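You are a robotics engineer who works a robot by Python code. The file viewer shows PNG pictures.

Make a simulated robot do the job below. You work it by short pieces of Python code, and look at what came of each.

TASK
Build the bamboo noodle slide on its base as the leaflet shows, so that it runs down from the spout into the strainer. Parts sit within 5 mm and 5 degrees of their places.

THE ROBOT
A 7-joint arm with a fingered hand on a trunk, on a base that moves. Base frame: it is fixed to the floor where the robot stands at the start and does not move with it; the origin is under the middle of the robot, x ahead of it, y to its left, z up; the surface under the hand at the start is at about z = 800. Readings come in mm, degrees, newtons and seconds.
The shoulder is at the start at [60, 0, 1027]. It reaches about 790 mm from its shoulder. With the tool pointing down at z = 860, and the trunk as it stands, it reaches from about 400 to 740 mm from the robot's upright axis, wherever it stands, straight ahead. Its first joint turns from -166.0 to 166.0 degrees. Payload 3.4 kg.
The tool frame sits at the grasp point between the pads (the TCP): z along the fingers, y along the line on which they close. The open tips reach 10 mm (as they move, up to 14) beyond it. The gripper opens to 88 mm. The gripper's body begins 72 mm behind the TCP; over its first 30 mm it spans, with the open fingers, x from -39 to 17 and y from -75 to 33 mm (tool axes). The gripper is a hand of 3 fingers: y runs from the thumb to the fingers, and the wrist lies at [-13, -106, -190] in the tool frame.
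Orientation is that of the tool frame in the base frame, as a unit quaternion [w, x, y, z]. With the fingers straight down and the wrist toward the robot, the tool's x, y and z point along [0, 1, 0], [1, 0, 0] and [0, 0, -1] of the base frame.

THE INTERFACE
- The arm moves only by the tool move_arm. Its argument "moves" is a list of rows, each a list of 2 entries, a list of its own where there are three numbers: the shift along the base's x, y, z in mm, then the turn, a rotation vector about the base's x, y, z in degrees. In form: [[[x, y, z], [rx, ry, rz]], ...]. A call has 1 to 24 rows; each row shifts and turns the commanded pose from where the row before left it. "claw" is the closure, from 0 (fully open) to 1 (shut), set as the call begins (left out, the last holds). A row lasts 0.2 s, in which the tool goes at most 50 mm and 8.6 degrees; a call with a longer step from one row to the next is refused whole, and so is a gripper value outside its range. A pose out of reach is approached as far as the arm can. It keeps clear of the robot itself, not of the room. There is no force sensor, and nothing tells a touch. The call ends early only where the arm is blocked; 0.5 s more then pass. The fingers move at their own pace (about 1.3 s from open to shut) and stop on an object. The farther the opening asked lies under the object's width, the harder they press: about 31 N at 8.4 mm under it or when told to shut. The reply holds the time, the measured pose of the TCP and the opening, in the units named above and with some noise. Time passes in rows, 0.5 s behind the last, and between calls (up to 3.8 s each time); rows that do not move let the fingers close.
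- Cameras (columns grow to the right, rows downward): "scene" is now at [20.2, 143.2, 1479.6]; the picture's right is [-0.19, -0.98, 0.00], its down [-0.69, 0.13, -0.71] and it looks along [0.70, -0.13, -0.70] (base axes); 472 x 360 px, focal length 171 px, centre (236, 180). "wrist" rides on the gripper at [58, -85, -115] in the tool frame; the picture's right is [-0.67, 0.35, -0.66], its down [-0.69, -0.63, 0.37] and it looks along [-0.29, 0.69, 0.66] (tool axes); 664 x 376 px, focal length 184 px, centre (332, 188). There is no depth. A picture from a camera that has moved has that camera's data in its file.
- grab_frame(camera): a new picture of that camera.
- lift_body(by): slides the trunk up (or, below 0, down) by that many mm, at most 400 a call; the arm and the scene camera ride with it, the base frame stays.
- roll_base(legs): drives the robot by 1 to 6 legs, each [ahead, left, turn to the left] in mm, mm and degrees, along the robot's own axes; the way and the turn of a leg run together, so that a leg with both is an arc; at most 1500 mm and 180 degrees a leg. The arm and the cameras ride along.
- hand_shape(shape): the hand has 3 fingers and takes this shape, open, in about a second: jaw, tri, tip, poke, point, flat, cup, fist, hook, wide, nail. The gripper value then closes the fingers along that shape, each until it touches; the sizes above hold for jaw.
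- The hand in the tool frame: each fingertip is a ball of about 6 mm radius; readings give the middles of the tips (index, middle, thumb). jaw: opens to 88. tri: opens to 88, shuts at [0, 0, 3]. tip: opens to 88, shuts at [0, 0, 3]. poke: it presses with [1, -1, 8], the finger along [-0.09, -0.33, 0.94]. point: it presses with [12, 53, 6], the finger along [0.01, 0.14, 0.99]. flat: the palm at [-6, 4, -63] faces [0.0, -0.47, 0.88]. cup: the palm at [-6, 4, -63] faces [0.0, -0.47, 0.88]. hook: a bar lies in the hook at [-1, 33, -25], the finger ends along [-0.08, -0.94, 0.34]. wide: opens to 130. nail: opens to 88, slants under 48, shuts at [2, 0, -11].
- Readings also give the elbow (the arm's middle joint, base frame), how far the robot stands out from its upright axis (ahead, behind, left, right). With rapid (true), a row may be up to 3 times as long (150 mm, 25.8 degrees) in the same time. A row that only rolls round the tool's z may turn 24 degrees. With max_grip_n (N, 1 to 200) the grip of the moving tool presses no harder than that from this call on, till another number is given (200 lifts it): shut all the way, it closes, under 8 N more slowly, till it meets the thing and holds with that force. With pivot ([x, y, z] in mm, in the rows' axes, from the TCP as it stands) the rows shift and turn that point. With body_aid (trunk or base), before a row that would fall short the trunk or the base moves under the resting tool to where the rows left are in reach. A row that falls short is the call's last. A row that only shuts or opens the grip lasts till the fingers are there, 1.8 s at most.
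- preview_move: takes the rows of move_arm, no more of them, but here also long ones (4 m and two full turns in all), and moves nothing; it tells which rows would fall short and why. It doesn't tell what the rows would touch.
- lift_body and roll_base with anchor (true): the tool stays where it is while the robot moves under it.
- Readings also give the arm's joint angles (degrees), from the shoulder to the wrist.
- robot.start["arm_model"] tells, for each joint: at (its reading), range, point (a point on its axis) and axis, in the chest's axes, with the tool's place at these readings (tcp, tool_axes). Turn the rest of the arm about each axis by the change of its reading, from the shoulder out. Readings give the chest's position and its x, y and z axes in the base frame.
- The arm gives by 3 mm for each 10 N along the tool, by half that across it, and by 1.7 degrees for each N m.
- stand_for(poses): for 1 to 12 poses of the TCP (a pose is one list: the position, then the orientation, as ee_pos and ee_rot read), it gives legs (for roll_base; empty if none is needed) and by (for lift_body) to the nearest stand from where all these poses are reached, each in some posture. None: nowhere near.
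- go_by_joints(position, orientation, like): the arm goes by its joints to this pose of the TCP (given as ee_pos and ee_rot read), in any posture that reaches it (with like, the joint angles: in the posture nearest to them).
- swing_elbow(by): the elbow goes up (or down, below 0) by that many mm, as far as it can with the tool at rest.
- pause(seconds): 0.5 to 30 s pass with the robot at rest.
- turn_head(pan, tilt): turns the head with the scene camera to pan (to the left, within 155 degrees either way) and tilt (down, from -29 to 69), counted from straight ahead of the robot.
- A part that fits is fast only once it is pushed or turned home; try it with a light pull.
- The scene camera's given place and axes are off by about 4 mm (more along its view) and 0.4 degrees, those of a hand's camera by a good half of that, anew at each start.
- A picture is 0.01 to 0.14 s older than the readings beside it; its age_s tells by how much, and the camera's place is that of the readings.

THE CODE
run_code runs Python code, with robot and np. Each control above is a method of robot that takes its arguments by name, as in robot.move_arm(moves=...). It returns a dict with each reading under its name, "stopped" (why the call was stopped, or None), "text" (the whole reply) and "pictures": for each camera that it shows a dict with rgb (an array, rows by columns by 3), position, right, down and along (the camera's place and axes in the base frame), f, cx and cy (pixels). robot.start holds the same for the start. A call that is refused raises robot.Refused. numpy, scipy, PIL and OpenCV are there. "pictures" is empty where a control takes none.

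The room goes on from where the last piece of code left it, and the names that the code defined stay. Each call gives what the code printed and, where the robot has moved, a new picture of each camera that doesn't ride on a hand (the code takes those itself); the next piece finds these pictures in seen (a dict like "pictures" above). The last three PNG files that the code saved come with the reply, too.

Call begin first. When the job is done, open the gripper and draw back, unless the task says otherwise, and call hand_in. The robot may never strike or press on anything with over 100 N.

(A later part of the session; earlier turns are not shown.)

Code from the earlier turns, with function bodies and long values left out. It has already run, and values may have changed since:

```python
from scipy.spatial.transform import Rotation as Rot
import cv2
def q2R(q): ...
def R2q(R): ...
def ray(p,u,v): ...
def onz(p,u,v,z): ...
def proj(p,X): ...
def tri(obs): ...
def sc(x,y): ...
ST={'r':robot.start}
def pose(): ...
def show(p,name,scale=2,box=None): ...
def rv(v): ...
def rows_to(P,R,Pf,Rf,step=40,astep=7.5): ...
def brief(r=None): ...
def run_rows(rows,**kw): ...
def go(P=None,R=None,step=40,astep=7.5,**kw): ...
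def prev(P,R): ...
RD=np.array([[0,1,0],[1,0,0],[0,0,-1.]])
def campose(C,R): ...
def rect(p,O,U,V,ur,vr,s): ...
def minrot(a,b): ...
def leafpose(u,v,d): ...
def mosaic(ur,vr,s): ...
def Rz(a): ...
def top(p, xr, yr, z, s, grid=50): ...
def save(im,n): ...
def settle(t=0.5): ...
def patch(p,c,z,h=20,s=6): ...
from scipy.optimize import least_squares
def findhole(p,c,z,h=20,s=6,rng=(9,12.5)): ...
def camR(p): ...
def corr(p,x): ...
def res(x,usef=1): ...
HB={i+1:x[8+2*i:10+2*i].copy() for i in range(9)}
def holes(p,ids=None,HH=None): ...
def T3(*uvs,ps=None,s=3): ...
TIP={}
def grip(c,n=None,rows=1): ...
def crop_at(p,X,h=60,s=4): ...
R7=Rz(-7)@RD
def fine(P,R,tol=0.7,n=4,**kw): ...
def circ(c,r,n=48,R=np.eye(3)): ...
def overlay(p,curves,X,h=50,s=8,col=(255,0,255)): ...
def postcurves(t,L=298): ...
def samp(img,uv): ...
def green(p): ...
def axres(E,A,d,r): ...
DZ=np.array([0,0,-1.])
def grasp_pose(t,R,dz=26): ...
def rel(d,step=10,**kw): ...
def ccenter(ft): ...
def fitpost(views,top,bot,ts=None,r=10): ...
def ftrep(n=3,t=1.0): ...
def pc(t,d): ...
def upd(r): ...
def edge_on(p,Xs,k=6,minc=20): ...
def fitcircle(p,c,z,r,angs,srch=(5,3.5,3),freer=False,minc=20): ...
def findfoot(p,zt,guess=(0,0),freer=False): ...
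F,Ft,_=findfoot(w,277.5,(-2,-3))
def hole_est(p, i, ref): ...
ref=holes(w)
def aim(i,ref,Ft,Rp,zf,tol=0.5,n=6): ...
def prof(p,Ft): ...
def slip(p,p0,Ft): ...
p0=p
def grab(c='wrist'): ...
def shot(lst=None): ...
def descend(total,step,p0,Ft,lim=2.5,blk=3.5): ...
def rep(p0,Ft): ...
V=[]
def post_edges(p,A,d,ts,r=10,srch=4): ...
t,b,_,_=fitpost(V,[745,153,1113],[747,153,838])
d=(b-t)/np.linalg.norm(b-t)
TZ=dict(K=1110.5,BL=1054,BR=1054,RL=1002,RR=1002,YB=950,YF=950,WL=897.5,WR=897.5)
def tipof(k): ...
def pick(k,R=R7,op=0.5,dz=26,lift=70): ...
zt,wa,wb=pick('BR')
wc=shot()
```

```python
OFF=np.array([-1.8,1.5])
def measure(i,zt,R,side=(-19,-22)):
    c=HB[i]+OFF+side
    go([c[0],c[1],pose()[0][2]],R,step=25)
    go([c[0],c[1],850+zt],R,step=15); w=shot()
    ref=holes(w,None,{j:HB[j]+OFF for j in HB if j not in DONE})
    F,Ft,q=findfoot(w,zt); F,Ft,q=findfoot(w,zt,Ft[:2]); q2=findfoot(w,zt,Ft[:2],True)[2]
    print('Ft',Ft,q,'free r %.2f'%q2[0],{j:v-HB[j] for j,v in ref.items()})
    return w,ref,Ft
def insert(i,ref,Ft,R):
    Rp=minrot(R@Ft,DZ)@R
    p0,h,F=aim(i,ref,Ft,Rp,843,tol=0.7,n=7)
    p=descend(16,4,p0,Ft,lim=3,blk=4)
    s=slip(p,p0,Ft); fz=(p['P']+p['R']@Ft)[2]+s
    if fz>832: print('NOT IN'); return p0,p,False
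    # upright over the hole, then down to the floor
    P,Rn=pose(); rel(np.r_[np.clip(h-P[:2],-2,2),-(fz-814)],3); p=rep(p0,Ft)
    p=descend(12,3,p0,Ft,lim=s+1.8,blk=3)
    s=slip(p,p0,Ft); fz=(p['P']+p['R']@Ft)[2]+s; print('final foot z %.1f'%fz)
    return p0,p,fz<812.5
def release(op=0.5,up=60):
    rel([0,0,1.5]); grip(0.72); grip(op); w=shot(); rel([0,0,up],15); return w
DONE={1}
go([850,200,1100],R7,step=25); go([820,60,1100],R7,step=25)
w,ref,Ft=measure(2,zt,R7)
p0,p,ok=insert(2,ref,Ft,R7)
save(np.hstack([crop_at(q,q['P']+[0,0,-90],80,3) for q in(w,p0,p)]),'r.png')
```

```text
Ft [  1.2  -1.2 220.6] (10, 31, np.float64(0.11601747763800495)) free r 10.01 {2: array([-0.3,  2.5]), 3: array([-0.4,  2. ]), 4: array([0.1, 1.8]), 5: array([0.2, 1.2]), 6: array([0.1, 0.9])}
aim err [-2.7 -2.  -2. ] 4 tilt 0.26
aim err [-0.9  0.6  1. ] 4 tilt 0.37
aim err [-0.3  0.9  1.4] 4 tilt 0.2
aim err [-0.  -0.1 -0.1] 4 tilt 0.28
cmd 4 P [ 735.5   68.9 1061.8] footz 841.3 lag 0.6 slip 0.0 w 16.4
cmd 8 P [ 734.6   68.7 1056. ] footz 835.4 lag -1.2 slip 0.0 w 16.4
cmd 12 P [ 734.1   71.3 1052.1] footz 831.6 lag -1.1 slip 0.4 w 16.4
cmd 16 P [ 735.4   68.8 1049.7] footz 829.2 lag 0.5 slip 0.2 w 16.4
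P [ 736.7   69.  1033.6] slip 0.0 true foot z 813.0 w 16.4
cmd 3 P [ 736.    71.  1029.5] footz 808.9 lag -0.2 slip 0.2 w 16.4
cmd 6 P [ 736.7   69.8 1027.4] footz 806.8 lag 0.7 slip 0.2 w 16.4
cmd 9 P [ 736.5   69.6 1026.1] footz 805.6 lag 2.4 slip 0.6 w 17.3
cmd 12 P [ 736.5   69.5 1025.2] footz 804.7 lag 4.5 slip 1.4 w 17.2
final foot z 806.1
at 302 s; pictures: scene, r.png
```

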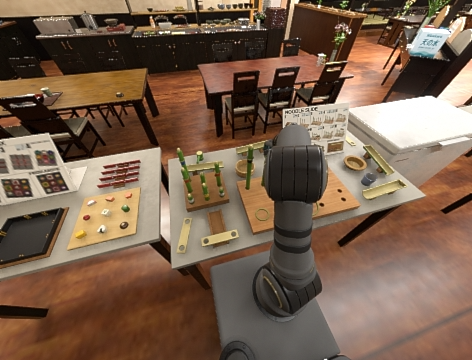

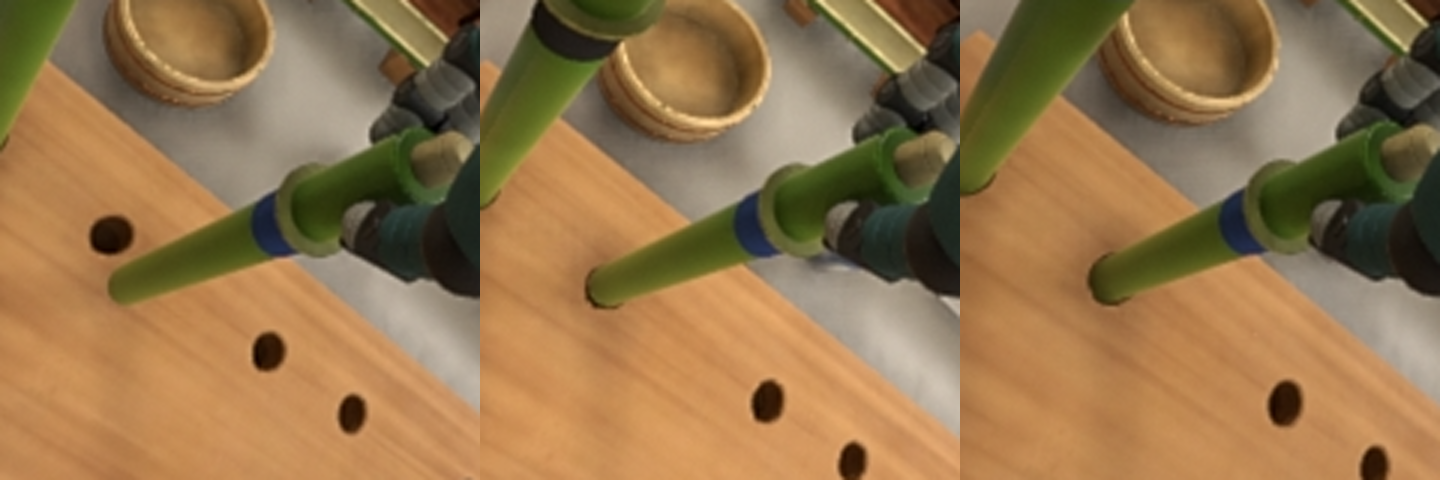

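```python
rel([0,0,2]); w=release(); DONE.add(2)
go([735,60,1165],R7); go([850,330,1160],R7); go([895,410,1110],R7)
zt,wa,wb=pick('BL')
wc=shot()
save(np.hstack([crop_at(w,w['P']-[0,0,60],80,3),crop_at(wb,wb['P']-[0,0,40],80,3),crop_at(wc,wc['P']-[0,0,40],80,3)]),'r.png')
```

```text
go err [1.2 2.3 1.9] 0.3
go err [-1.4 -1.1 -2.5] 0.2
[0.6 0.3 0.5]
grip 16.1 [[6.8, 13.8, 4.2], [-6.4, 13.6, 3.3], [0.6, -15.3, 2.3]]
t 327.7 pos [ 907.5  424.1 1098.2] q [0.005, 0.748, 0.663, 0.002] w 15.7 J [-39.   53.6 -41.6  38.4  21.9  59.1  17.2] elb [ 497.4  361.  1232.1] base [236.9, 270.0, -6.5] chestz 1095.7
at 328 s; pictures: scene, r.png
```

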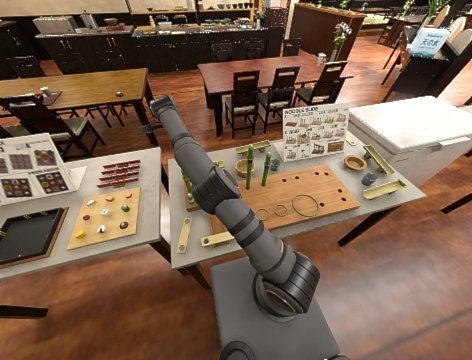

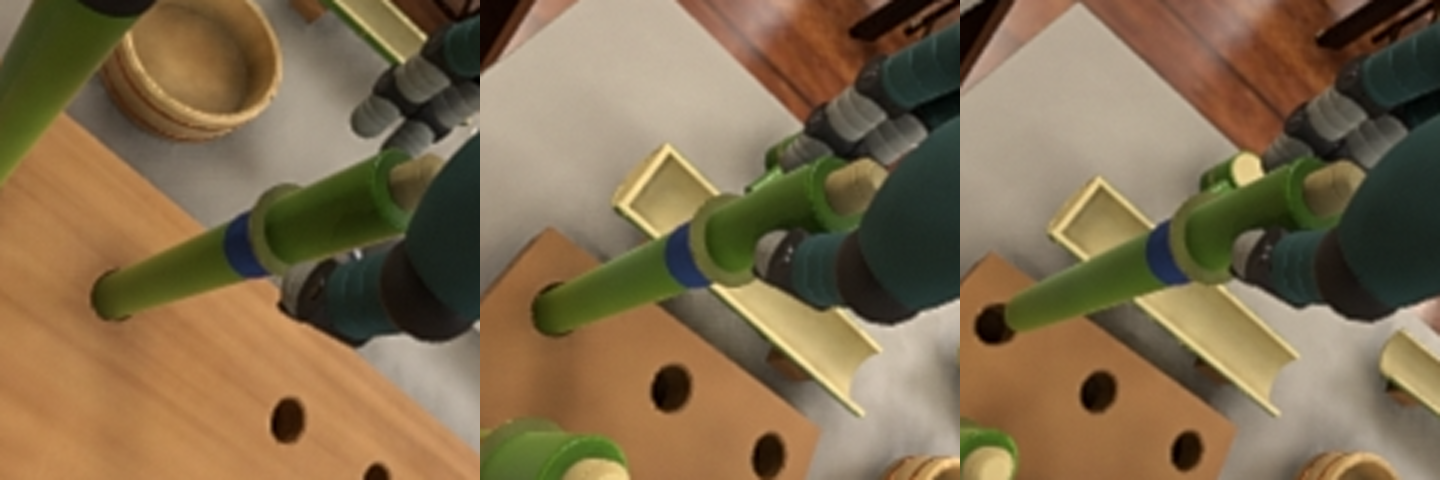

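```python
go([890,280,1115],R7,step=25); go([850,200,1115],R7,step=25); go([825,0,1115],R7,step=25); go([760,-70,1115],R7,step=25)
w,ref,Ft=measure(3,zt,R7)
p0,p,ok=insert(3,ref,Ft,R7)
save(np.hstack([crop_at(q,q['P']+[0,0,-90],80,3) for q in(w,p0,p)]),'r.png')
```

```text
go err [ 1.2 -2.7  0.9] 0.3
Ft [ -0.   -0.9 220.9] (10, 31, np.float64(0.09810100574727751)) free r 9.95 {3: array([-0.7,  0.2]), 4: array([-0.3,  0.1]), 5: array([-0.6,  0.3]), 6: array([-0.6,  0. ])}
aim err [-0.2  0.6 -0.1] 3 tilt 0.4
cmd 4 P [ 721.   -50.9 1058.6] footz 837.7 lag -1.9 slip 0.0 w 15.3
cmd 8 P [ 720.4  -51.4 1054.4] footz 833.5 lag -2.1 slip 0.0 w 15.3
cmd 12 P [ 721.2  -51.1 1051.3] footz 830.4 lag -1.2 slip -0.2 w 15.3
cmd 16 P [ 721.2  -50.9 1046.8] footz 825.9 lag -1.7 slip -0.2 w 15.3
P [ 722.6  -50.5 1035.2] slip -0.2 true foot z 814.2 w 15.3
cmd 3 P [ 720.9  -51.8 1034.3] footz 813.4 lag 1.4 slip 0.0 w 15.3
cmd 6 P [ 721.5  -51.3 1031.8] footz 810.9 lag 1.9 slip 0.0 w 15.3
cmd 9 P [ 722.6  -50.4 1028.3] footz 807.4 lag 1.4 slip 0.4 w 15.3
cmd 12 P [ 721.5  -50.4 1025.9] footz 805.0 lag 2.0 slip 3.4 w 15.3
final foot z 808.4
at 349 s; pictures: scene, r.png
```

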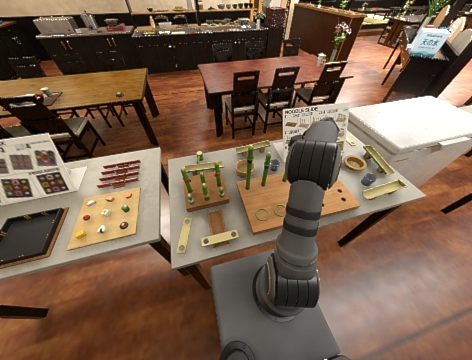

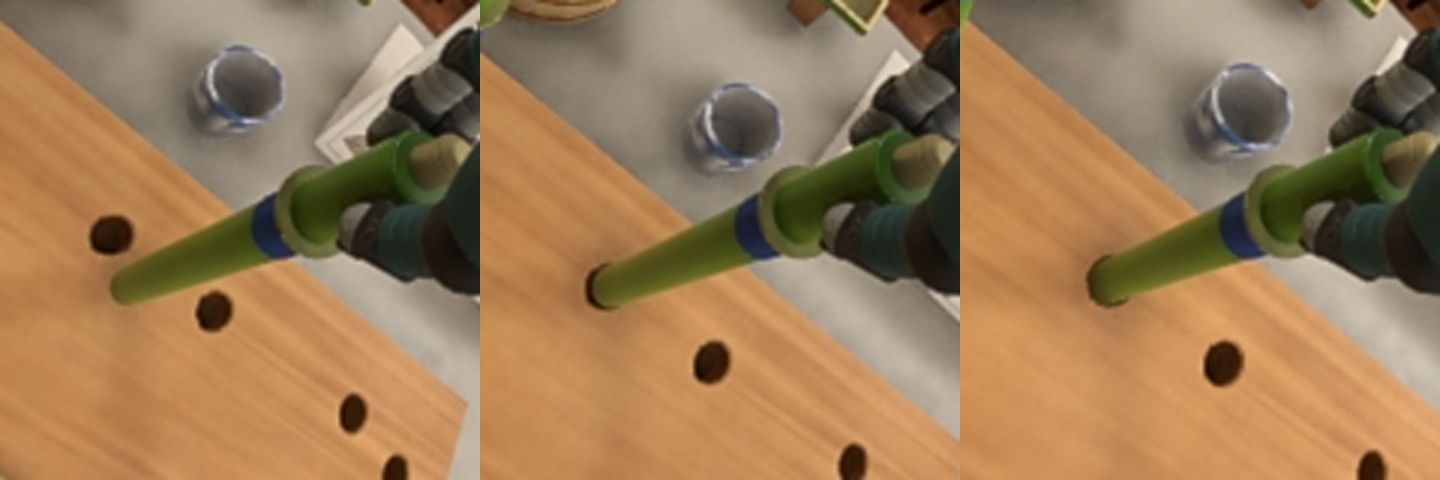

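```python
rel([0,0,1.5]); w=release(); DONE.add(3)
go([720,-50,1165],R7); go([800,300,1165],R7)
r=upd(robot.roll_base(legs=[[0,-110,0]])); brief()
go([800,270,1150],R7); w1=shot(); 
print(holes(w1,None,{j:HB[j]+OFF for j in HB if j not in DONE}))
go(tipof('RR')+[0,0,40],R7); w2=shot()
save(np.hstack([crop_at(w,w['P']-[0,0,60],80,3),overlay(w2,pc(tipof('RR'),DZ)+pc(tipof('YB'),DZ)+pc(tipof('WR'),DZ),tipof('RR')-[0,0,90],120,2)]),'r.png')
```

```text
t 359.4 pos [ 788.1  189.3 1164.2] q [0.001, 0.748, 0.664, 0.001] w 40.6 J [-31.6  13.2 -23.7  82.2  -1.2  49.2  10.8] elb [ 372.5  177.8 1345. ] base [218.0, 153.0, -6.5] chestz 1097.4
{}
at 363 s; pictures: scene, r.png
```

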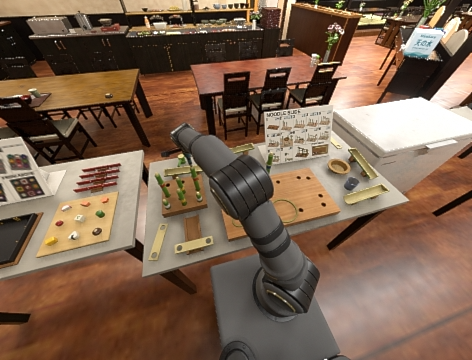

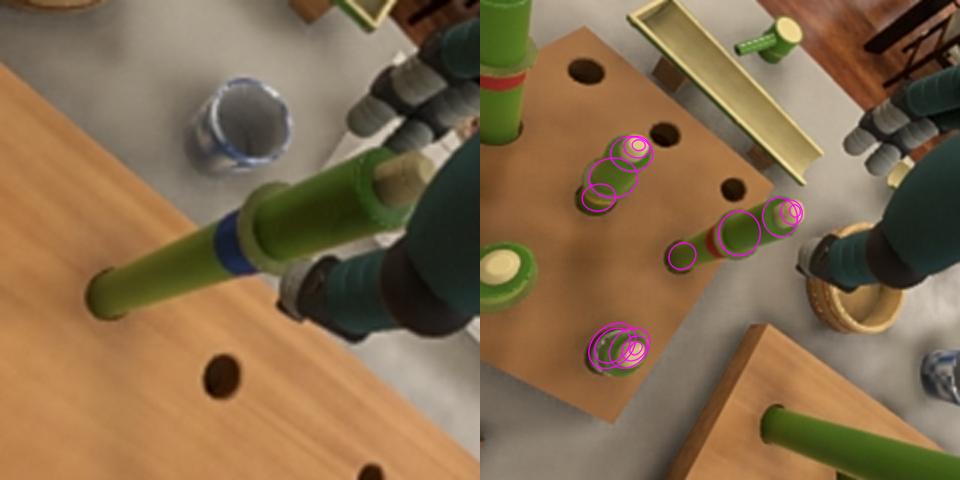

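```python
def carry_back(i):
    P=pose()[0]
    go([P[0],P[1],1120],R7,step=25); go([850,min(P[1],260),1120],R7,step=30); go([825,0,1120],R7,step=30); go([790,-130,1120],R7,step=30)
zt,wa,wb=pick('RR')
assert zt
carry_back(4)
w,ref,Ft=measure(4,zt,R7)
p0,p,ok=insert(4,ref,Ft,R7)
save(np.hstack([crop_at(q,q['P']+[0,0,-70],80,3) for q in(w,p0,p)]),'r.png')
```

```text
[-1.3 -0.1  0.4]
grip 17.8 [[8.1, 12.9, 2.5], [-7.3, 13.9, 3.3], [0.6, -14.7, 1.9]]
t 376.6 pos [ 819.5  281.6 1047.1] q [-0.002, 0.747, 0.665, 0.002] w 16.1 J [-38.7  27.5 -20.5  84.6  -7.3  34.9  28.1] elb [ 414.1  217.8 1312.9] base [218.0, 153.0, -6.5] chestz 1097.8
go err [-0.7 -2.8  1.3] 0.3
go err [-1.5  1.1 -3. ] 0.3
go err [ 2.  -1.   2.7] 0.4
Ft [  1.1  -1.1 169.8] (10, 31, np.float64(0.10669628568423888)) free r 10.10 {4: array([0.5, 0.7]), 5: array([0.6, 0.6]), 6: array([0.3, 0.3])}
aim err [-0.9 -2.1  0.5] 2 tilt 0.25
aim err [-0.  -0.7 -0.9] 2 tilt 0.11
aim err [-0.8  1.4  0.6] 2 tilt 0.24
aim err [-0.  -0.1 -0.4] 2 tilt 0.21
cmd 4 P [ 709.7 -125.8 1010.3] footz 840.5 lag 0.5 slip -1.2 w 15.1
cmd 8 P [ 710.  -125.1 1006.1] footz 836.3 lag 0.3 slip -1.0 w 14.6
cmd 12 P [ 711.7 -124.4 1003.6] footz 833.8 lag 1.8 slip 0.4 w 15.9
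cmd 16 P [ 710.7 -124.1  998.9] footz 829.1 lag 1.1 slip 5.4 w 14.7
NOT IN
at 399 s; pictures: scene, r.png
```

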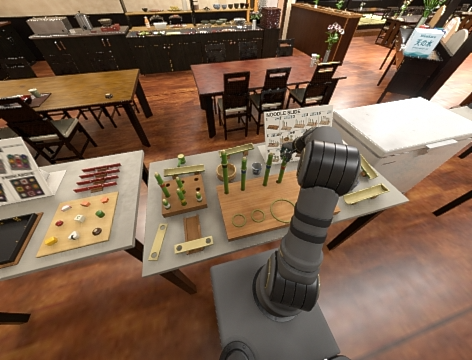

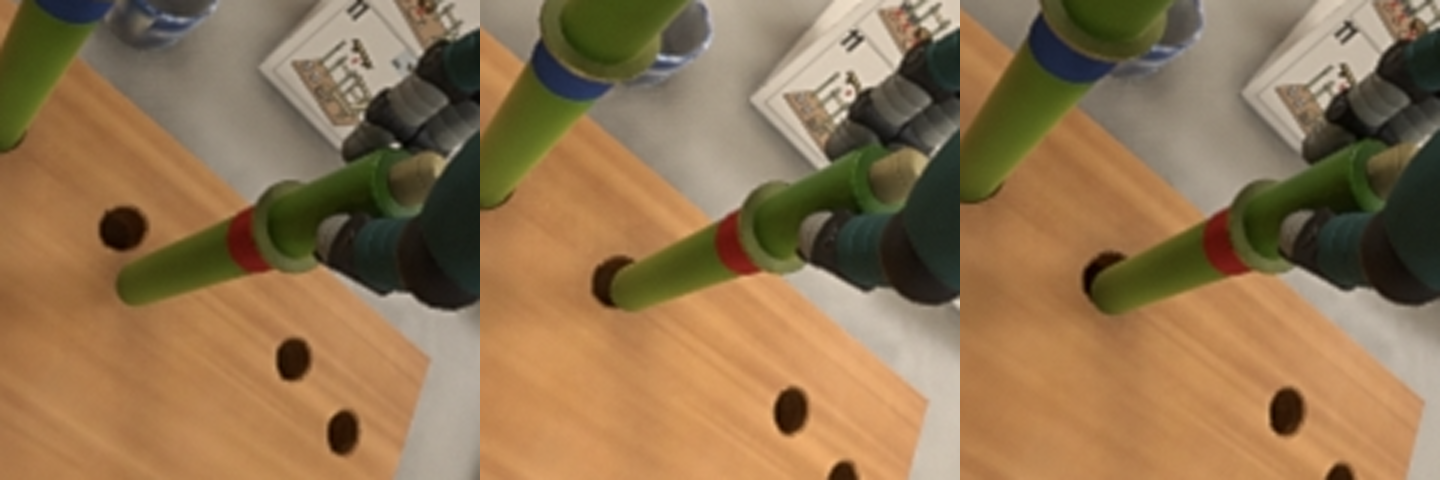

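```python
print(ST['r']['fingertips'])
rel([0,0,6],3); q=shot(); print(ST['r']['fingertips'],ST['r']['grip_width'],q['P'])
save(np.vstack([np.hstack([cv2.resize(a['rgb'][170:290,200:380],None,fx=4,fy=4,interpolation=cv2.INTER_CUBIC) for a in pr]) for pr in((w,p0),(p,q))]),'r.png')
```

```text
[[8.3, 12.5, 3.5], [-7.0, 13.9, 2.8], [0.1, -15.2, 1.8]]
[[6.7, 12.0, 4.3], [-7.2, 14.0, 2.6], [0.0, -15.3, 1.7]] 15.9 [ 710.4 -125.1 1003.8]
at 400 s; pictures: scene, r.png
```

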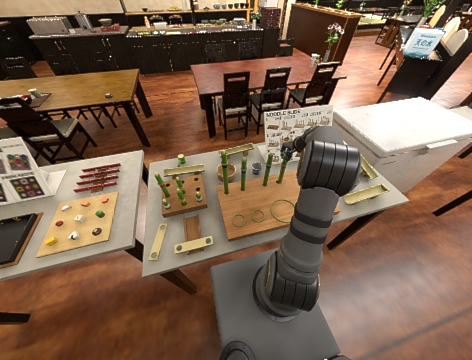

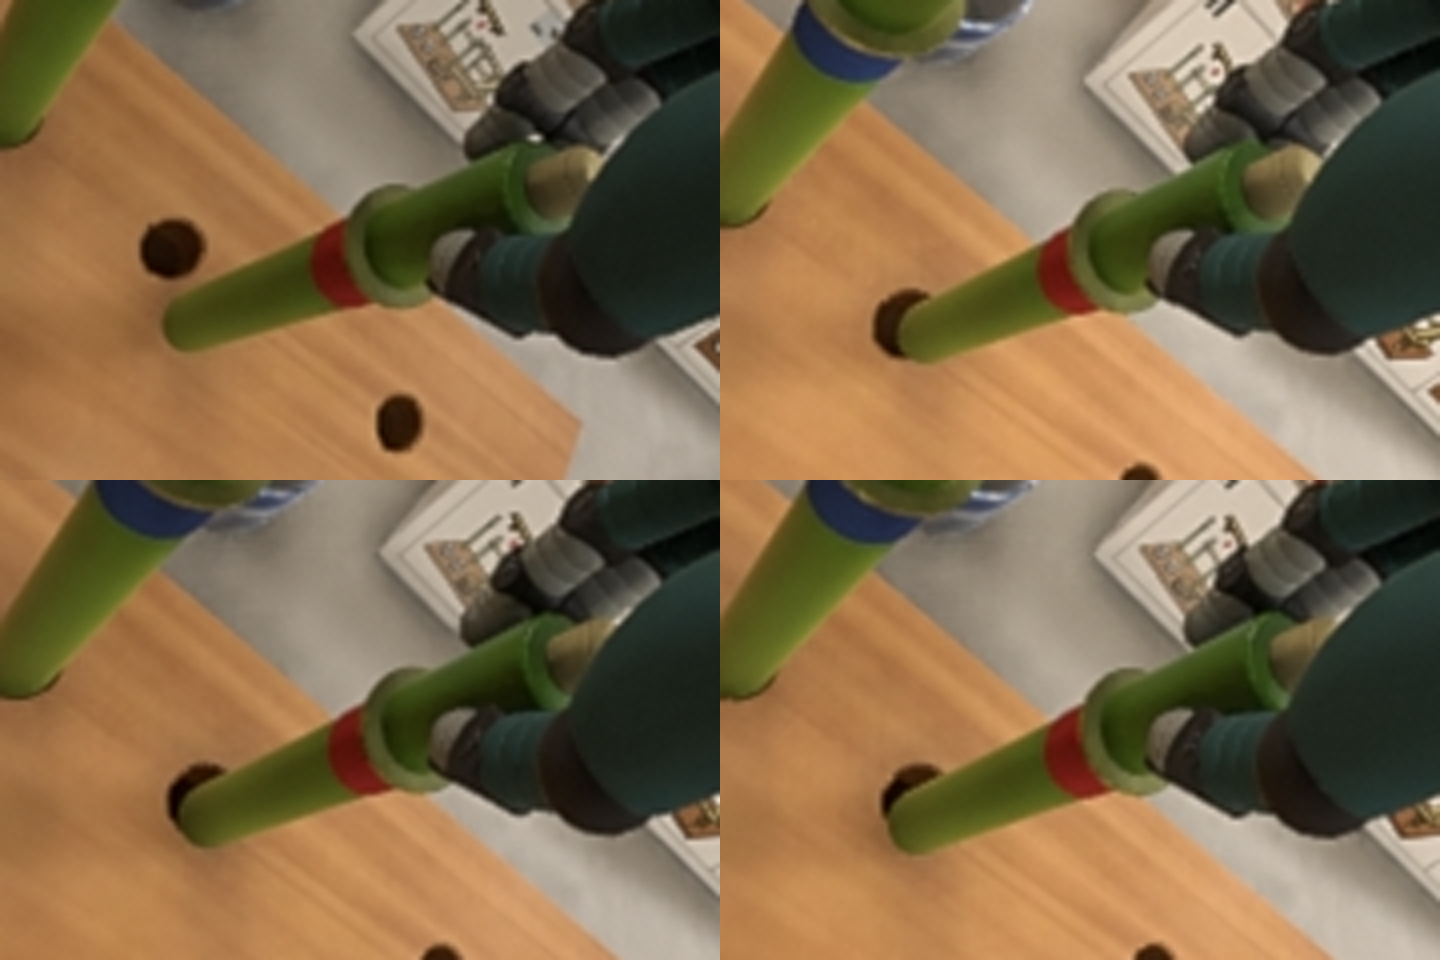

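```python
def aim(i,ref,Ft,Rp,zf,tol=0.5,n=6):
    tgt=ref[i]
    go(np.r_[tgt,851]-Rp@Ft,Rp,step=8); go(np.r_[tgt,zf+1.5]-Rp@Ft,Rp,step=4)
    for it in range(n):
        p=shot(); h,k=hole_est(p,i,ref); F=p['P']+p['R']@Ft; e=np.r_[h,zf+1.5]-F
        print('aim err',e,k,'tilt',np.round(np.degrees(Rot.from_matrix(Rp@p['R'].T).magnitude()),2))
        if np.linalg.norm(e[:2])<tol and abs(e[2])<2: break
        if it<n-1: upd(robot.move_arm(moves=[[(e*0.9).tolist(),[0,0,0]]]))
    return p,h,F
def insert(i,ref,Ft,R):
    Rp=minrot(R@Ft,DZ)@R
    p0,h,F=aim(i,ref,Ft,Rp,843,tol=0.7,n=7)
    try:
        F2,Ft2,q=findfoot(p0,Ft[2],Ft[:2]); print('recheck',Ft2-Ft,q)
        if np.linalg.norm(Ft2-Ft)>2.5: print('FOOT MOVED'); return p0,p0,False
    except Exception as ex: print('no recheck')
    p=descend(16,4,p0,Ft,lim=2,blk=4)
    s=slip(p,p0,Ft); fz=(p['P']+p['R']@Ft)[2]+s
    if fz>832.5: print('NOT IN'); return p0,p,False
    P,Rn=pose(); rel(np.r_[np.clip(h-P[:2],-2,2),-(fz-814)],3); p=rep(p0,Ft)
    p=descend(12,3,p0,Ft,lim=s+1.5,blk=3)
    s=slip(p,p0,Ft); fz=(p['P']+p['R']@Ft)[2]+s; print('final foot z %.1f'%fz)
    return p0,p,fz<812.5
rel([0,0,14],5)
zt=163
w,ref,Ft=measure(4,zt,R7)
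p0,p,ok=insert(4,ref,Ft,R7)
save(np.hstack([crop_at(q,q['P']+[0,0,-70],80,3) for q in(w,p0,p)]),'r.png')
```

```text
Ft [ -4.5  -5.2 163. ] (10, 31, np.float64(0.11192814936210235)) free r 10.20 {4: array([0.1, 0.9]), 5: array([-0.1,  0.9]), 6: array([-0.1,  0.5])}
aim err [-1.8  0.5 -0.9] 2 tilt 0.37
aim err [-0.4 -0.6 -0.7] 2 tilt 0.37
aim err [-0.5 -0.6 -0.7] 2 tilt 0.37
aim err [0.6 0.1 0.7] 2 tilt 0.29
recheck [ 2.9 -3.1 -0. ] (10, 28, np.float64(0.6151851364935562))
FOOT MOVED
at 409 s; pictures: scene, r.png
```

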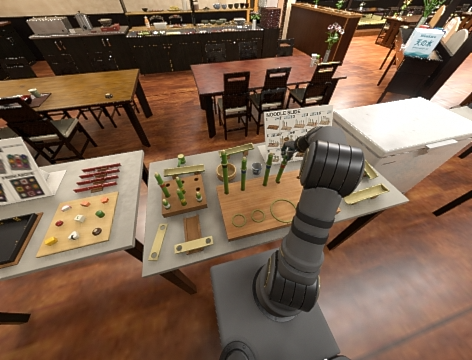

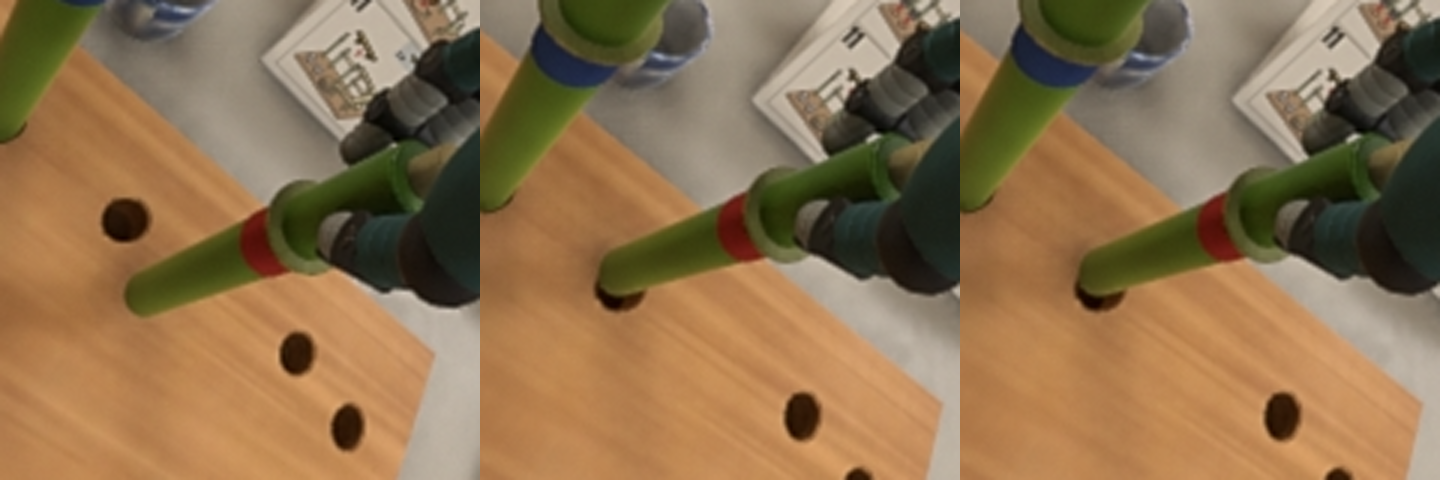

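```python
q=shot(); print(ST['r']['fingertips'],ST['r']['grip_width']); brief()
print(w['P'],p0['P'],np.degrees(Rot.from_matrix(w['R']@R7.T).as_rotvec()),np.degrees(Rot.from_matrix(p0['R']@R7.T).as_rotvec()))
save(np.vstack([np.hstack([cv2.resize(a['rgb'][170:290,200:380],None,fx=4,fy=4,interpolation=cv2.INTER_CUBIC) for a in pr]) for pr in((w,p0),(wb,q))]),'r.png')
show(q,'w.png',2)
```

```text
[[8.7, 12.2, 3.5], [-7.8, 14.4, 3.4], [-0.1, -15.0, 3.6]] 13.8
t 409.9 pos [ 711.  -127.5 1007.5] q [0.003, 0.748, 0.663, 0.023] w 13.8 J [ 30.9  24.2  -5.6  96.5  46.2  35.4 -67.3] elb [ 389.9   60.8 1319.7] base [218.0, 153.0, -6.5] chestz 1097.6
[ 690.1 -146.2 1012.5] [ 710.  -127.3 1006.9] [-0.1  0.2  0.1] [ 1.4 -2.3  0.1]
at 410 s; pictures: scene, r.png, w.png
```

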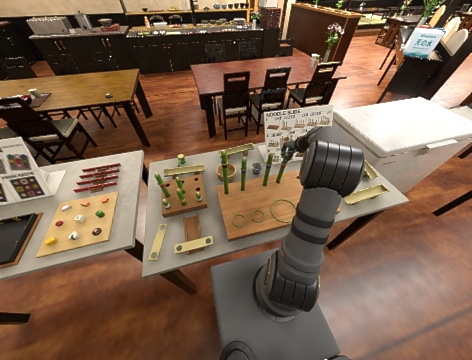

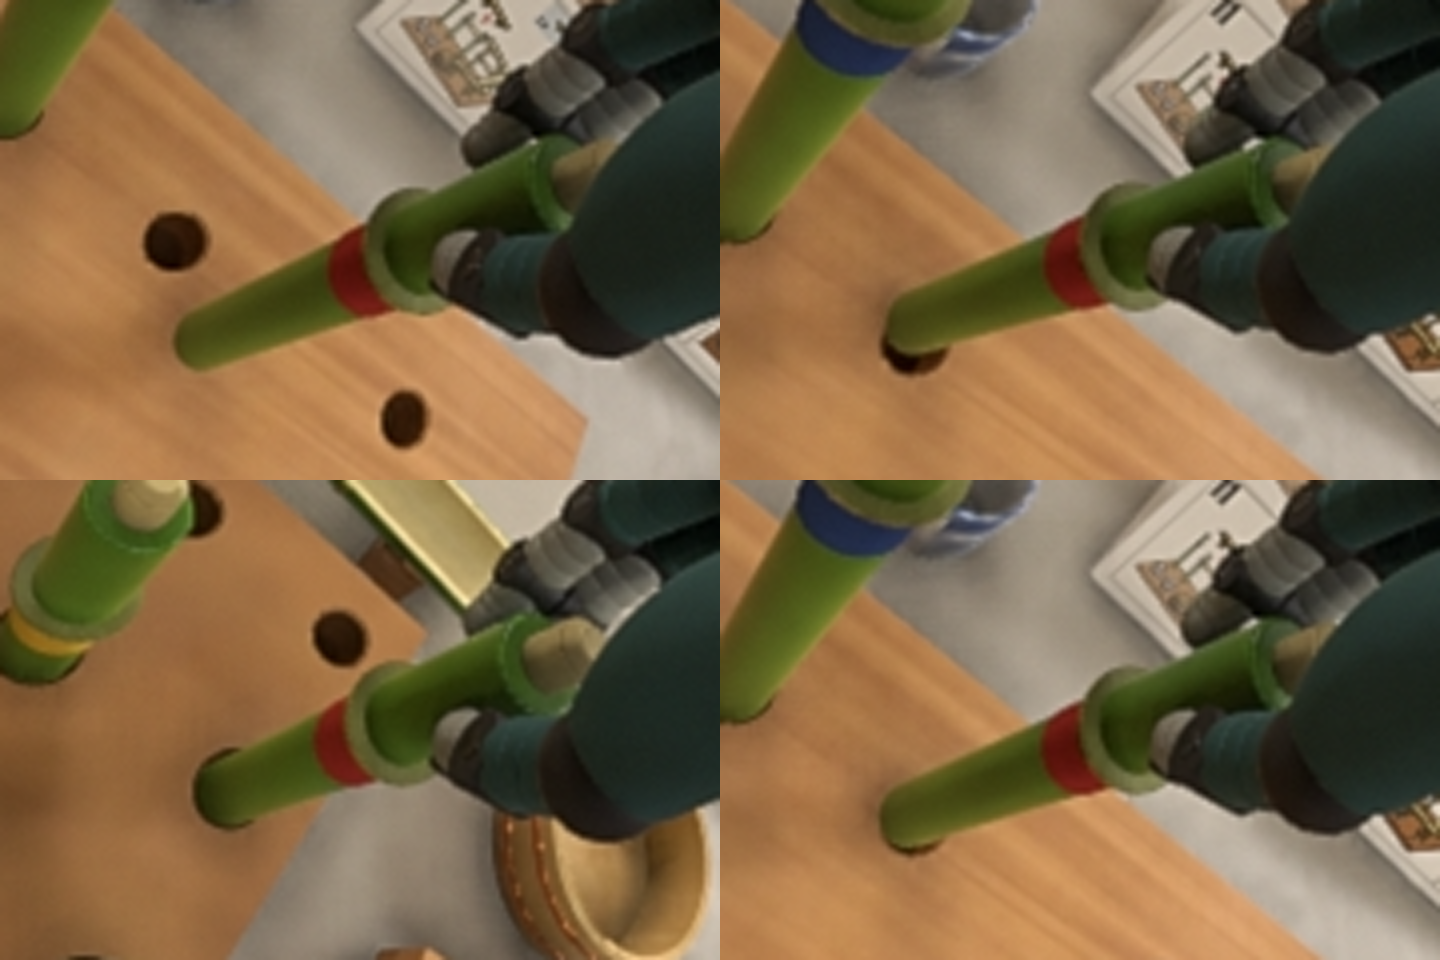

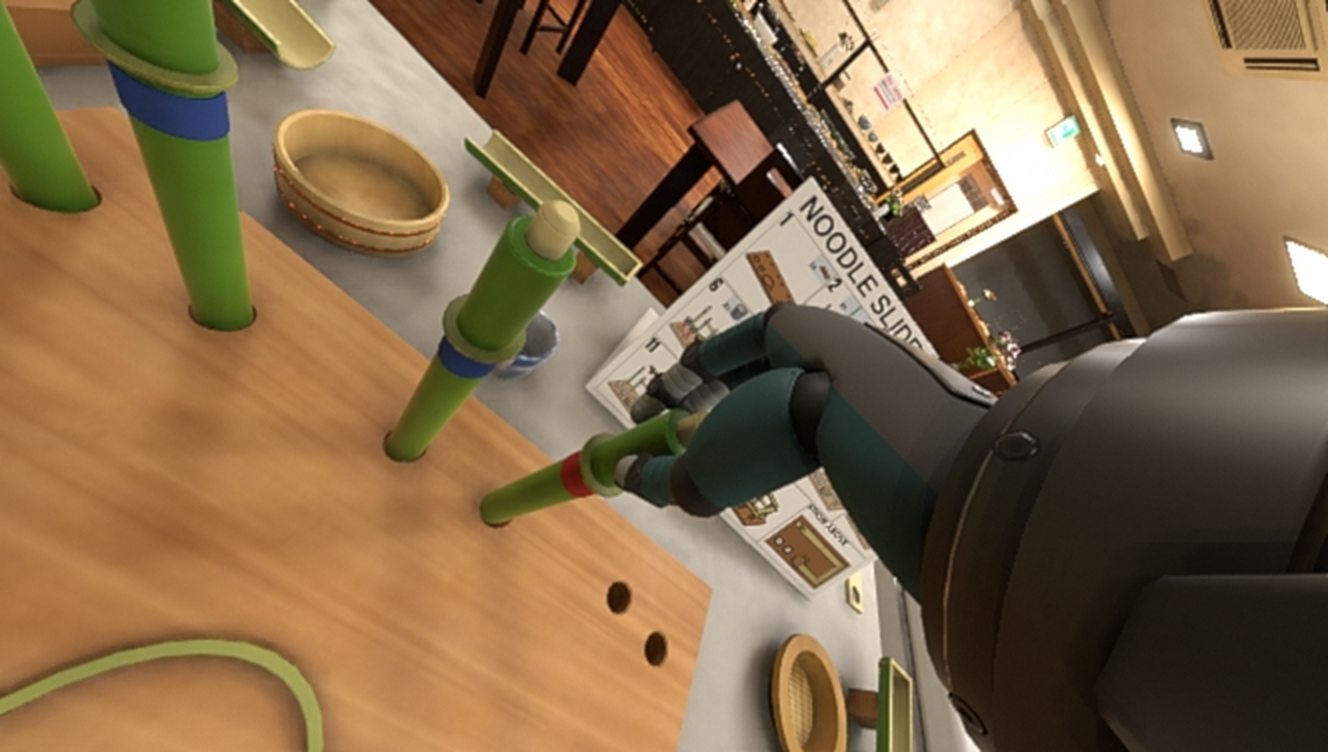

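```python
def findfoot2(p,zt,guess=(0,0)):
    a=p['rgb'].astype(float); g=a[...,1]-0.70*a[...,0]
    X=p['P']+p['R']@np.array([guess[0],guess[1],zt]); v=p['position']-X; a0=np.arctan2(v[1],v[0]); c=X[:2].copy(); z=X[2]
    for sr in(9,5,3.5,3.5):
        pts=[]
        for an in a0+np.radians(np.arange(-92,93,6)):
            u=np.array([np.cos(an),np.sin(an),0]); Xs=np.r_[c,z]+np.arange(max(10-sr,0),10+sr,0.1)[:,None]*u
            pr=samp(g,proj(p,Xs)); gi=np.max(pr[:15]); go_=pr[-6:].mean()
            if gi-go_<12: continue
            th=(gi+go_)/2; j=np.where((pr[:-1]>=th)&(pr[1:]<th))[0]
            if len(j): pts.append(Xs[j[0]][:2])
        pts=np.array(pts)
        so=least_squares(lambda x:np.linalg.norm(pts-x,axis=1)-10,c,loss='soft_l1',f_scale=0.3); c=so.x
    F=np.r_[c,z]; return F,p['R'].T@(F-p['P']),(len(pts),round(np.std(so.fun),2))
for a in(w,p0,q): print(findfoot2(a,163,(-2,-3)))
print(findfoot(w,163,(-4,-5)))
T=[]
for i in range(6):
    a=shot(T); print(findfoot2(a,163,(-2,-3))[1:],ST['r']['grip_width'],hole_est(a,4,ref)[0]-findfoot2(a,163,(-2,-3))[0][:2])
```

```text
(array([ 684.9, -151.1,  849.5]), array([ -5.2,  -4.1, 163. ]), (31, np.float64(0.36)))
(array([ 713.8, -122.6,  843.9]), array([  0.3,  -2.8, 163.1]), (31, np.float64(0.45)))
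(array([ 710. , -123. ,  844.1]), array([ -0.6,  -6.4, 162.9]), (31, np.float64(0.45)))
(array([ 683.8, -150.2,  849.5]), array([ -4.5,  -5.2, 163. ]), (10, 31, np.float64(0.11204054711089412)))
(array([ -3.5,  -5.2, 162.9]), (31, np.float64(0.17))) 15.6 [ 0.4 -1. ]
(array([ -0.1,  -2.3, 163.1]), (31, np.float64(0.51))) 14.7 [-2.9 -4. ]
(array([ -0.1,  -5.9, 162.9]), (31, np.float64(0.38))) 13.7 [ 0.7 -4.4]
(array([ -7.5,  -3.2, 162.8]), (31, np.float64(0.29))) 13.5 [-1.1  3.3]
(array([ -8.7,  -1.6, 162.9]), (31, np.float64(0.31))) 13.4 [-2.6  4.7]
(array([ -7.8,  -5.6, 162.7]), (31, np.float64(0.3))) 15.6 [1.3 3.3]
at 413 s; pictures: scene
```

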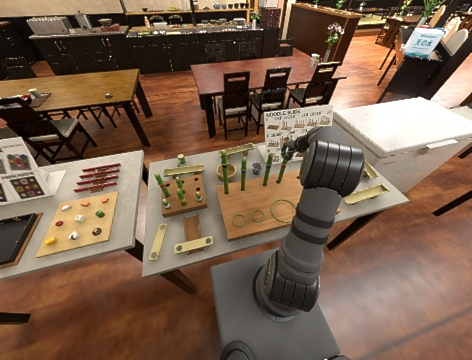

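```python
def peck(i,ref,zt,guess,n=6):
    for it in range(n):
        P,R=pose(); fz=P[2]-zt
        rel([0,0,-(fz-834.5)],4); a=shot()
        F,Ft,qq=findfoot2(a,a['P'][2]-837,guess); h,k=hole_est(a,i,ref); e=h-F[:2]
        print('peck',it,'P',a['P'],'fz %.1f'%(a['P'][2]-zt),'err',e,qq)
        if np.linalg.norm(e)<1.6: return a,True
        rel([0,0,7],4); settle()
    return a,False
a,ok=peck(4,ref,163,(-4,-4)); print(ok)
save(crop_at(a,np.r_[ref[4],837],30,12),'r.png')
```

```text
peck 0 P [ 710.5 -126.3  997.2] fz 834.2 err [ 0.9 -3.2] (31, np.float64(0.51))
peck 1 P [ 710.8 -125.9  996.8] fz 833.8 err [-0.  -0.5] (29, np.float64(0.27))
True
at 418 s; pictures: scene, r.png
```

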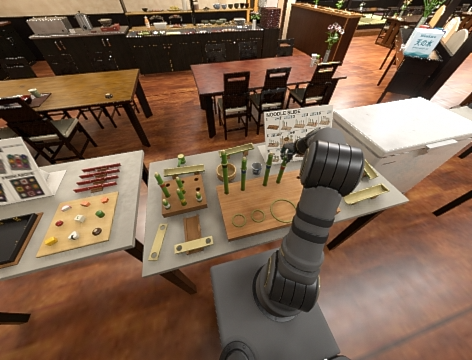

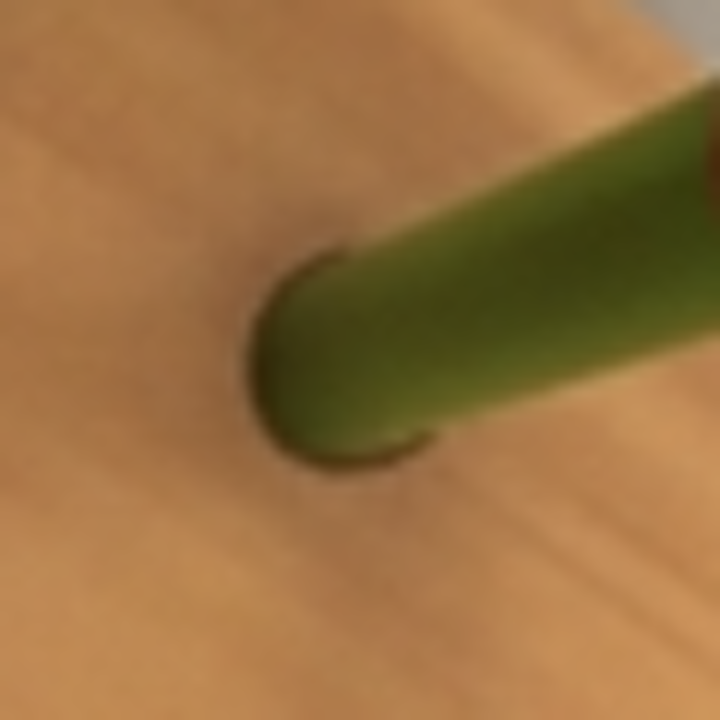

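```python
Ft=np.array([-4,-4,163.]); p0=shot(); h=hole_est(p0,4,ref)[0]
p=descend(12,4,p0,Ft,lim=2,blk=4)
s=slip(p,p0,Ft)
if s<2:
    P,_=pose(); rel(np.r_[np.clip(h-P[:2],-2,2),-(P[2]-163+s-814)],3); rep(p0,Ft)
    p=descend(12,3,p0,Ft,lim=s+1.5,blk=3); print('final foot',p['P'][2]-163+slip(p,p0,Ft))
save(crop_at(p,p['P']+[0,0,-60],80,5),'r.png')
```

```text
cmd 4 P [ 711.6 -126.6  993.9] footz 830.8 lag 1.6 slip 0.0 w 15.5
cmd 8 P [ 710.  -125.8  988.5] footz 825.4 lag 0.2 slip 0.0 w 15.5
cmd 12 P [ 712.2 -126.3  985. ] footz 822.0 lag 0.7 slip 0.0 w 15.5
P [ 709.5 -124.7  975.8] slip 0.4 true foot z 813.1 w 15.5
cmd 3 P [ 711.5 -125.2  974.3] footz 811.2 lag 1.3 slip 0.4 w 15.5
cmd 6 P [ 710.6 -124.6  969.3] footz 806.3 lag -0.7 slip 0.8 w 15.6
cmd 9 P [ 711.2 -125.5  967.7] footz 804.6 lag 0.7 slip 5.0 w 15.6
final foot 809.6590532074981
at 425 s; pictures: scene, r.png
```

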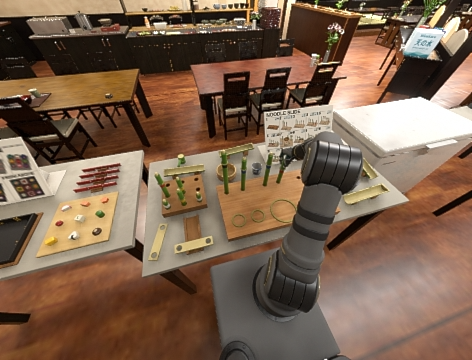

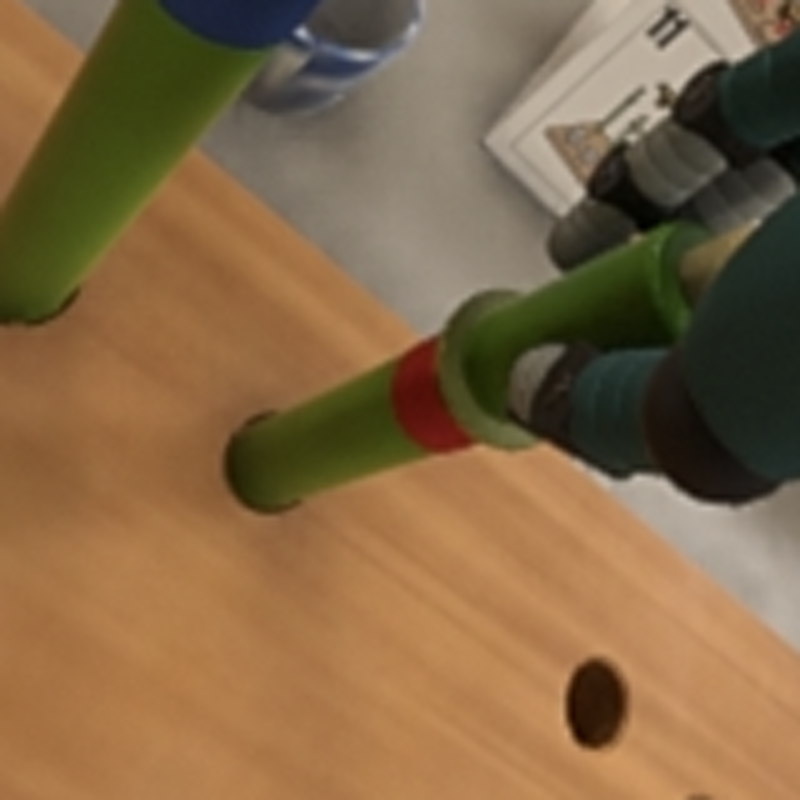

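```python
w=release(); DONE.add(4)
CG=0.85
def pick(k,R=R7,op=0.5,dz=26,lift=70):
    t=tipof(k); Pg=np.array([t[0],t[1],t[2]-dz])
    go(Pg+[0,0,dz+25],R,step=20); fine(Pg+[0,0,dz+25],R,tol=1.2,n=2,claw=op); wa=shot()
    go(Pg,R,step=12); print(fine(Pg,R,tol=1.0,n=3))
    grip(0.72); grip(CG,rows=2); wb=shot(); r=ST['r']; print('grip',r['grip_width'],r['fingertips'])
    zt=wb['P'][2]-807
    r=settle(1.5); print('grip',r['grip_width'],r['fingertips'])
    if not 13<r['grip_width']<19: print('BAD GRIP'); return None,wa,wb
    rel([0,0,32],4); rel([0,0,lift-32],10); brief()
    return zt,wa,wb
def insert(i,ref,Ft,R):
    Rp=minrot(R@Ft,DZ)@R
    p0,h,F=aim(i,ref,Ft,Rp,843,tol=0.7,n=6)
    F2,Ft2,q=findfoot2(p0,Ft[2],Ft[:2]); print('recheck',Ft2-Ft,q)
    a,ok=peck(i,ref,Ft[2],Ft[:2],4)
    if not ok: return p0,a,False
    p=descend(8,4,p0,Ft,lim=2,blk=4)
    s=slip(p,p0,Ft); fz=(p['P']+p['R']@Ft)[2]+s
    if fz>832: print('NOT IN'); return p0,p,False
    P,Rn=pose(); rel(np.r_[np.clip(h-P[:2],-2,2),-(fz-814)],3); p=rep(p0,Ft)
    p=descend(12,3,p0,Ft,lim=s+1.5,blk=3)
    s=slip(p,p0,Ft); fz=(p['P']+p['R']@Ft)[2]+s; print('final foot z %.1f'%fz)
    return p0,p,fz<812.5
def to_rack(k):
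    P=pose()[0]; go([P[0],P[1],1165],R7); t=tipof(k); go([800,280,1165],R7); go([t[0],t[1],1100],R7)
to_rack('RL')
zt,wa,wb=pick('RL')
assert zt
go([880,400,1110],R7); carry_back(5)
w,ref,Ft=measure(5,zt,R7)
p0,p,ok=insert(5,ref,Ft,R7); print(ok)
save(np.hstack([crop_at(q,q['P']+[0,0,-70],80,3) for q in(w,p0,p)]),'r.png')
```

```text
go err [-1.7 -1.6  2.2] 0.4
go err [-2.7 -0.7 -1.6] 0.2
[ 0.6 -0.7  0.3]
grip 16.6 [[7.6, 14.1, 2.9], [-7.7, 10.8, 2.3], [-0.8, -13.5, 2.1]]
grip 16.3 [[7.6, 14.1, 2.9], [-7.7, 10.8, 2.3], [-0.2, -14.4, 2.4]]
t 450.3 pos [ 839.7  429.7 1047.7] q [0.0, 0.749, 0.662, 0.0] w 16.2 J [-37.9  48.    1.1  49.8 -28.4  55.3  49.5] elb [ 467.2  264.8 1249.7] base [218.0, 153.0, -6.5] chestz 1096.4
!! out of reach, approached as far as the arm can: row 2 (row 2: the arm is stretched; short by 17.0 mm and 0.0 degrees)
go err [-10.2   8.3 -14.6] 0.2
!! out of reach, approached as far as the arm can: row 1 (row 1: the arm is stretched; short by 21.0 mm and 0.0 degrees)
go err [ -1.6  -0.9 -20.4] 0.2
go err [ 0.7 -3.6  0.2] 0.1
go err [-2.1  2.   2.2] 0.2
go err [ 2.7 -0.3 -2.2] 0.2
go err [-2.1 -2.1  1.6] 0.6
Ft [  1.   -2.4 168.2] (10, 31, np.float64(0.169566676470263)) free r 10.40 {5: array([ 0., -0.])}
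aim err [-2.5 -0.1 -0.9] 0 tilt 0.55
aim err [ 0.9 -1.7  0.6] 0 tilt 0.48
aim err [-1.1 -1.2  0.6] 0 tilt 0.45
aim err [ 0.3  1.8 -0.6] 0 tilt 0.48
aim err [ 1.5  1.3 -1.8] 0 tilt 0.51
aim err [-0.1 -4.  -0.2] 0 tilt 0.48
recheck [ 2.2 -2.1 -0.1] (31, np.float64(0.31))
peck 0 P [ 697.6 -242.6 1003.1] fz 835.0 err [-0.9  2.8] (31, np.float64(0.24))
peck 1 P [ 696.7 -243.3 1001.3] fz 833.1 err [-1.1 -1. ] (30, np.float64(0.38))
cmd 4 P [ 697.4 -242.5  999.2] footz 831.0 lag 0.3 slip 3.2 w 12.8
NOT IN
False
at 479 s; pictures: scene, r.png
```

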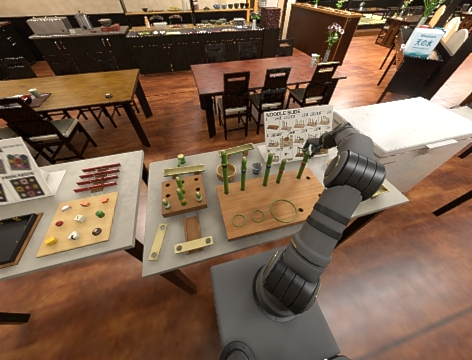

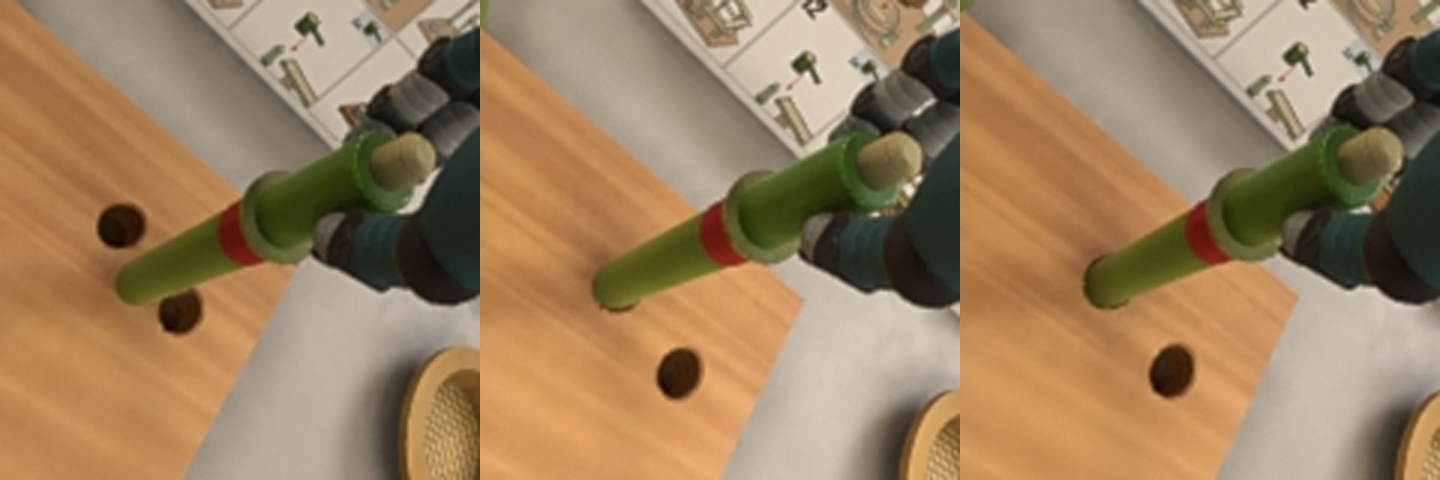

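```python
a=shot(); print(ST['r']['fingertips'],ST['r']['grip_width'])
def lateral(a,zs=np.arange(-8,20,1.0),x0=0):
    # post's offset in tool x at the grip, assuming y=0
    A=a['P']+a['R']@np.array([x0,0,0]); d=a['R'][:,2]
    E=[e for e in post_edges(a,A,d,zs,10,5)]
    out=[]
    for e in E:
        so=least_squares(lambda x:axres([e],a['P']+a['R']@np.array([x[0],0,0]),d,10),[x0]); out.append((e[2],e[3],round(so.x[0],1)))
    return out
print(lateral(a,x0=5)); print(lateral(wb,x0=0))
save(np.hstack([cv2.resize(b['rgb'][170:290,200:380],None,fx=4,fy=4,interpolation=cv2.INTER_CUBIC) for b in(wb,a)]),'r.png')
```

```text
[[7.6, 13.8, 3.6], [-8.2, 9.8, 3.2], [-0.8, -15.2, 2.6]] 13.6
[(-1, np.float64(-8.0), np.float64(7.6)), (-1, np.float64(-7.0), np.float64(7.3)), (-1, np.float64(-6.0), np.float64(7.1)), (1, np.float64(-6.0), np.float64(5.7)), (-1, np.float64(-5.0), np.float64(6.4)), (1, np.float64(-5.0), np.float64(6.2)), (-1, np.float64(-4.0), np.float64(5.3)), (1, np.float64(-4.0), np.float64(6.5)), (-1, np.float64(-3.0), np.float64(4.7)), (1, np.float64(-3.0), np.float64(6.8)), (-1, np.float64(-2.0), np.float64(4.7)), (1, np.float64(-2.0), np.float64(7.0)), (-1, np.float64(-1.0), np.float64(4.8)), (1, np.float64(-1.0), np.float64(7.1)), (-1, np.float64(0.0), np.float64(4.4)), (1, np.float64(0.0), np.float64(5.4)), (-1, np.float64(1.0), np.float64(4.0)), (1, np.float64(1.0), np.float64(4.2)), (-1, np.float64(2.0), np.float64(3.9)), (1, np.float64(2.0), np.float64(4.0)), (-1, np.float64(3.0), np.float64(4.4)), (1, np.float64(3.0), np.float64(3.4)), (-1, np.float64(4.0), np.float64(4.8)), (1, np.float64(4.0), np.float64(3.0)), (-1, np.float64(5.0), np.float64(5.1)), (-1, np.float64(6.0), np.float64(5.7)), (-1, np.float64(8.0), np.float64(4.3)), (-1, np.float64(9.0), np.float64(3.7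)), (-1, np.float64(10.0), np.float64(3.8)), (-1, np.float64(11.0), np.float64(3.9)), (-1, np.float64(12.0), np.float64(3.9)), (-1, np.float64(13.0), np.float64(3.9)), (-1, np.float64(14.0), np.float64(3.9)), (-1, np.float64(15.0), np.float64(4.0)), (-1, np.float64(16.0), np.float64(4.0)), (-1, np.float64(17.0), np.float64(4.0)), (-1, np.float64(18.0), np.float64(4.0)), (-1, np.float64(19.0), np.float64(4.0))]
[(-1, np.float64(-8.0), np.float64(0.8)), (-1, np.float64(-7.0), np.float64(0.1)), (-1, np.float64(-6.0), np.float64(2.1)), (-1, np.float64(-3.0), np.float64(1.8)), (-1, np.float64(-2.0), np.float64(0.6)), (-1, np.float64(-1.0), np.float64(-0.2))]
at 480 s; pictures: scene, r.png
```

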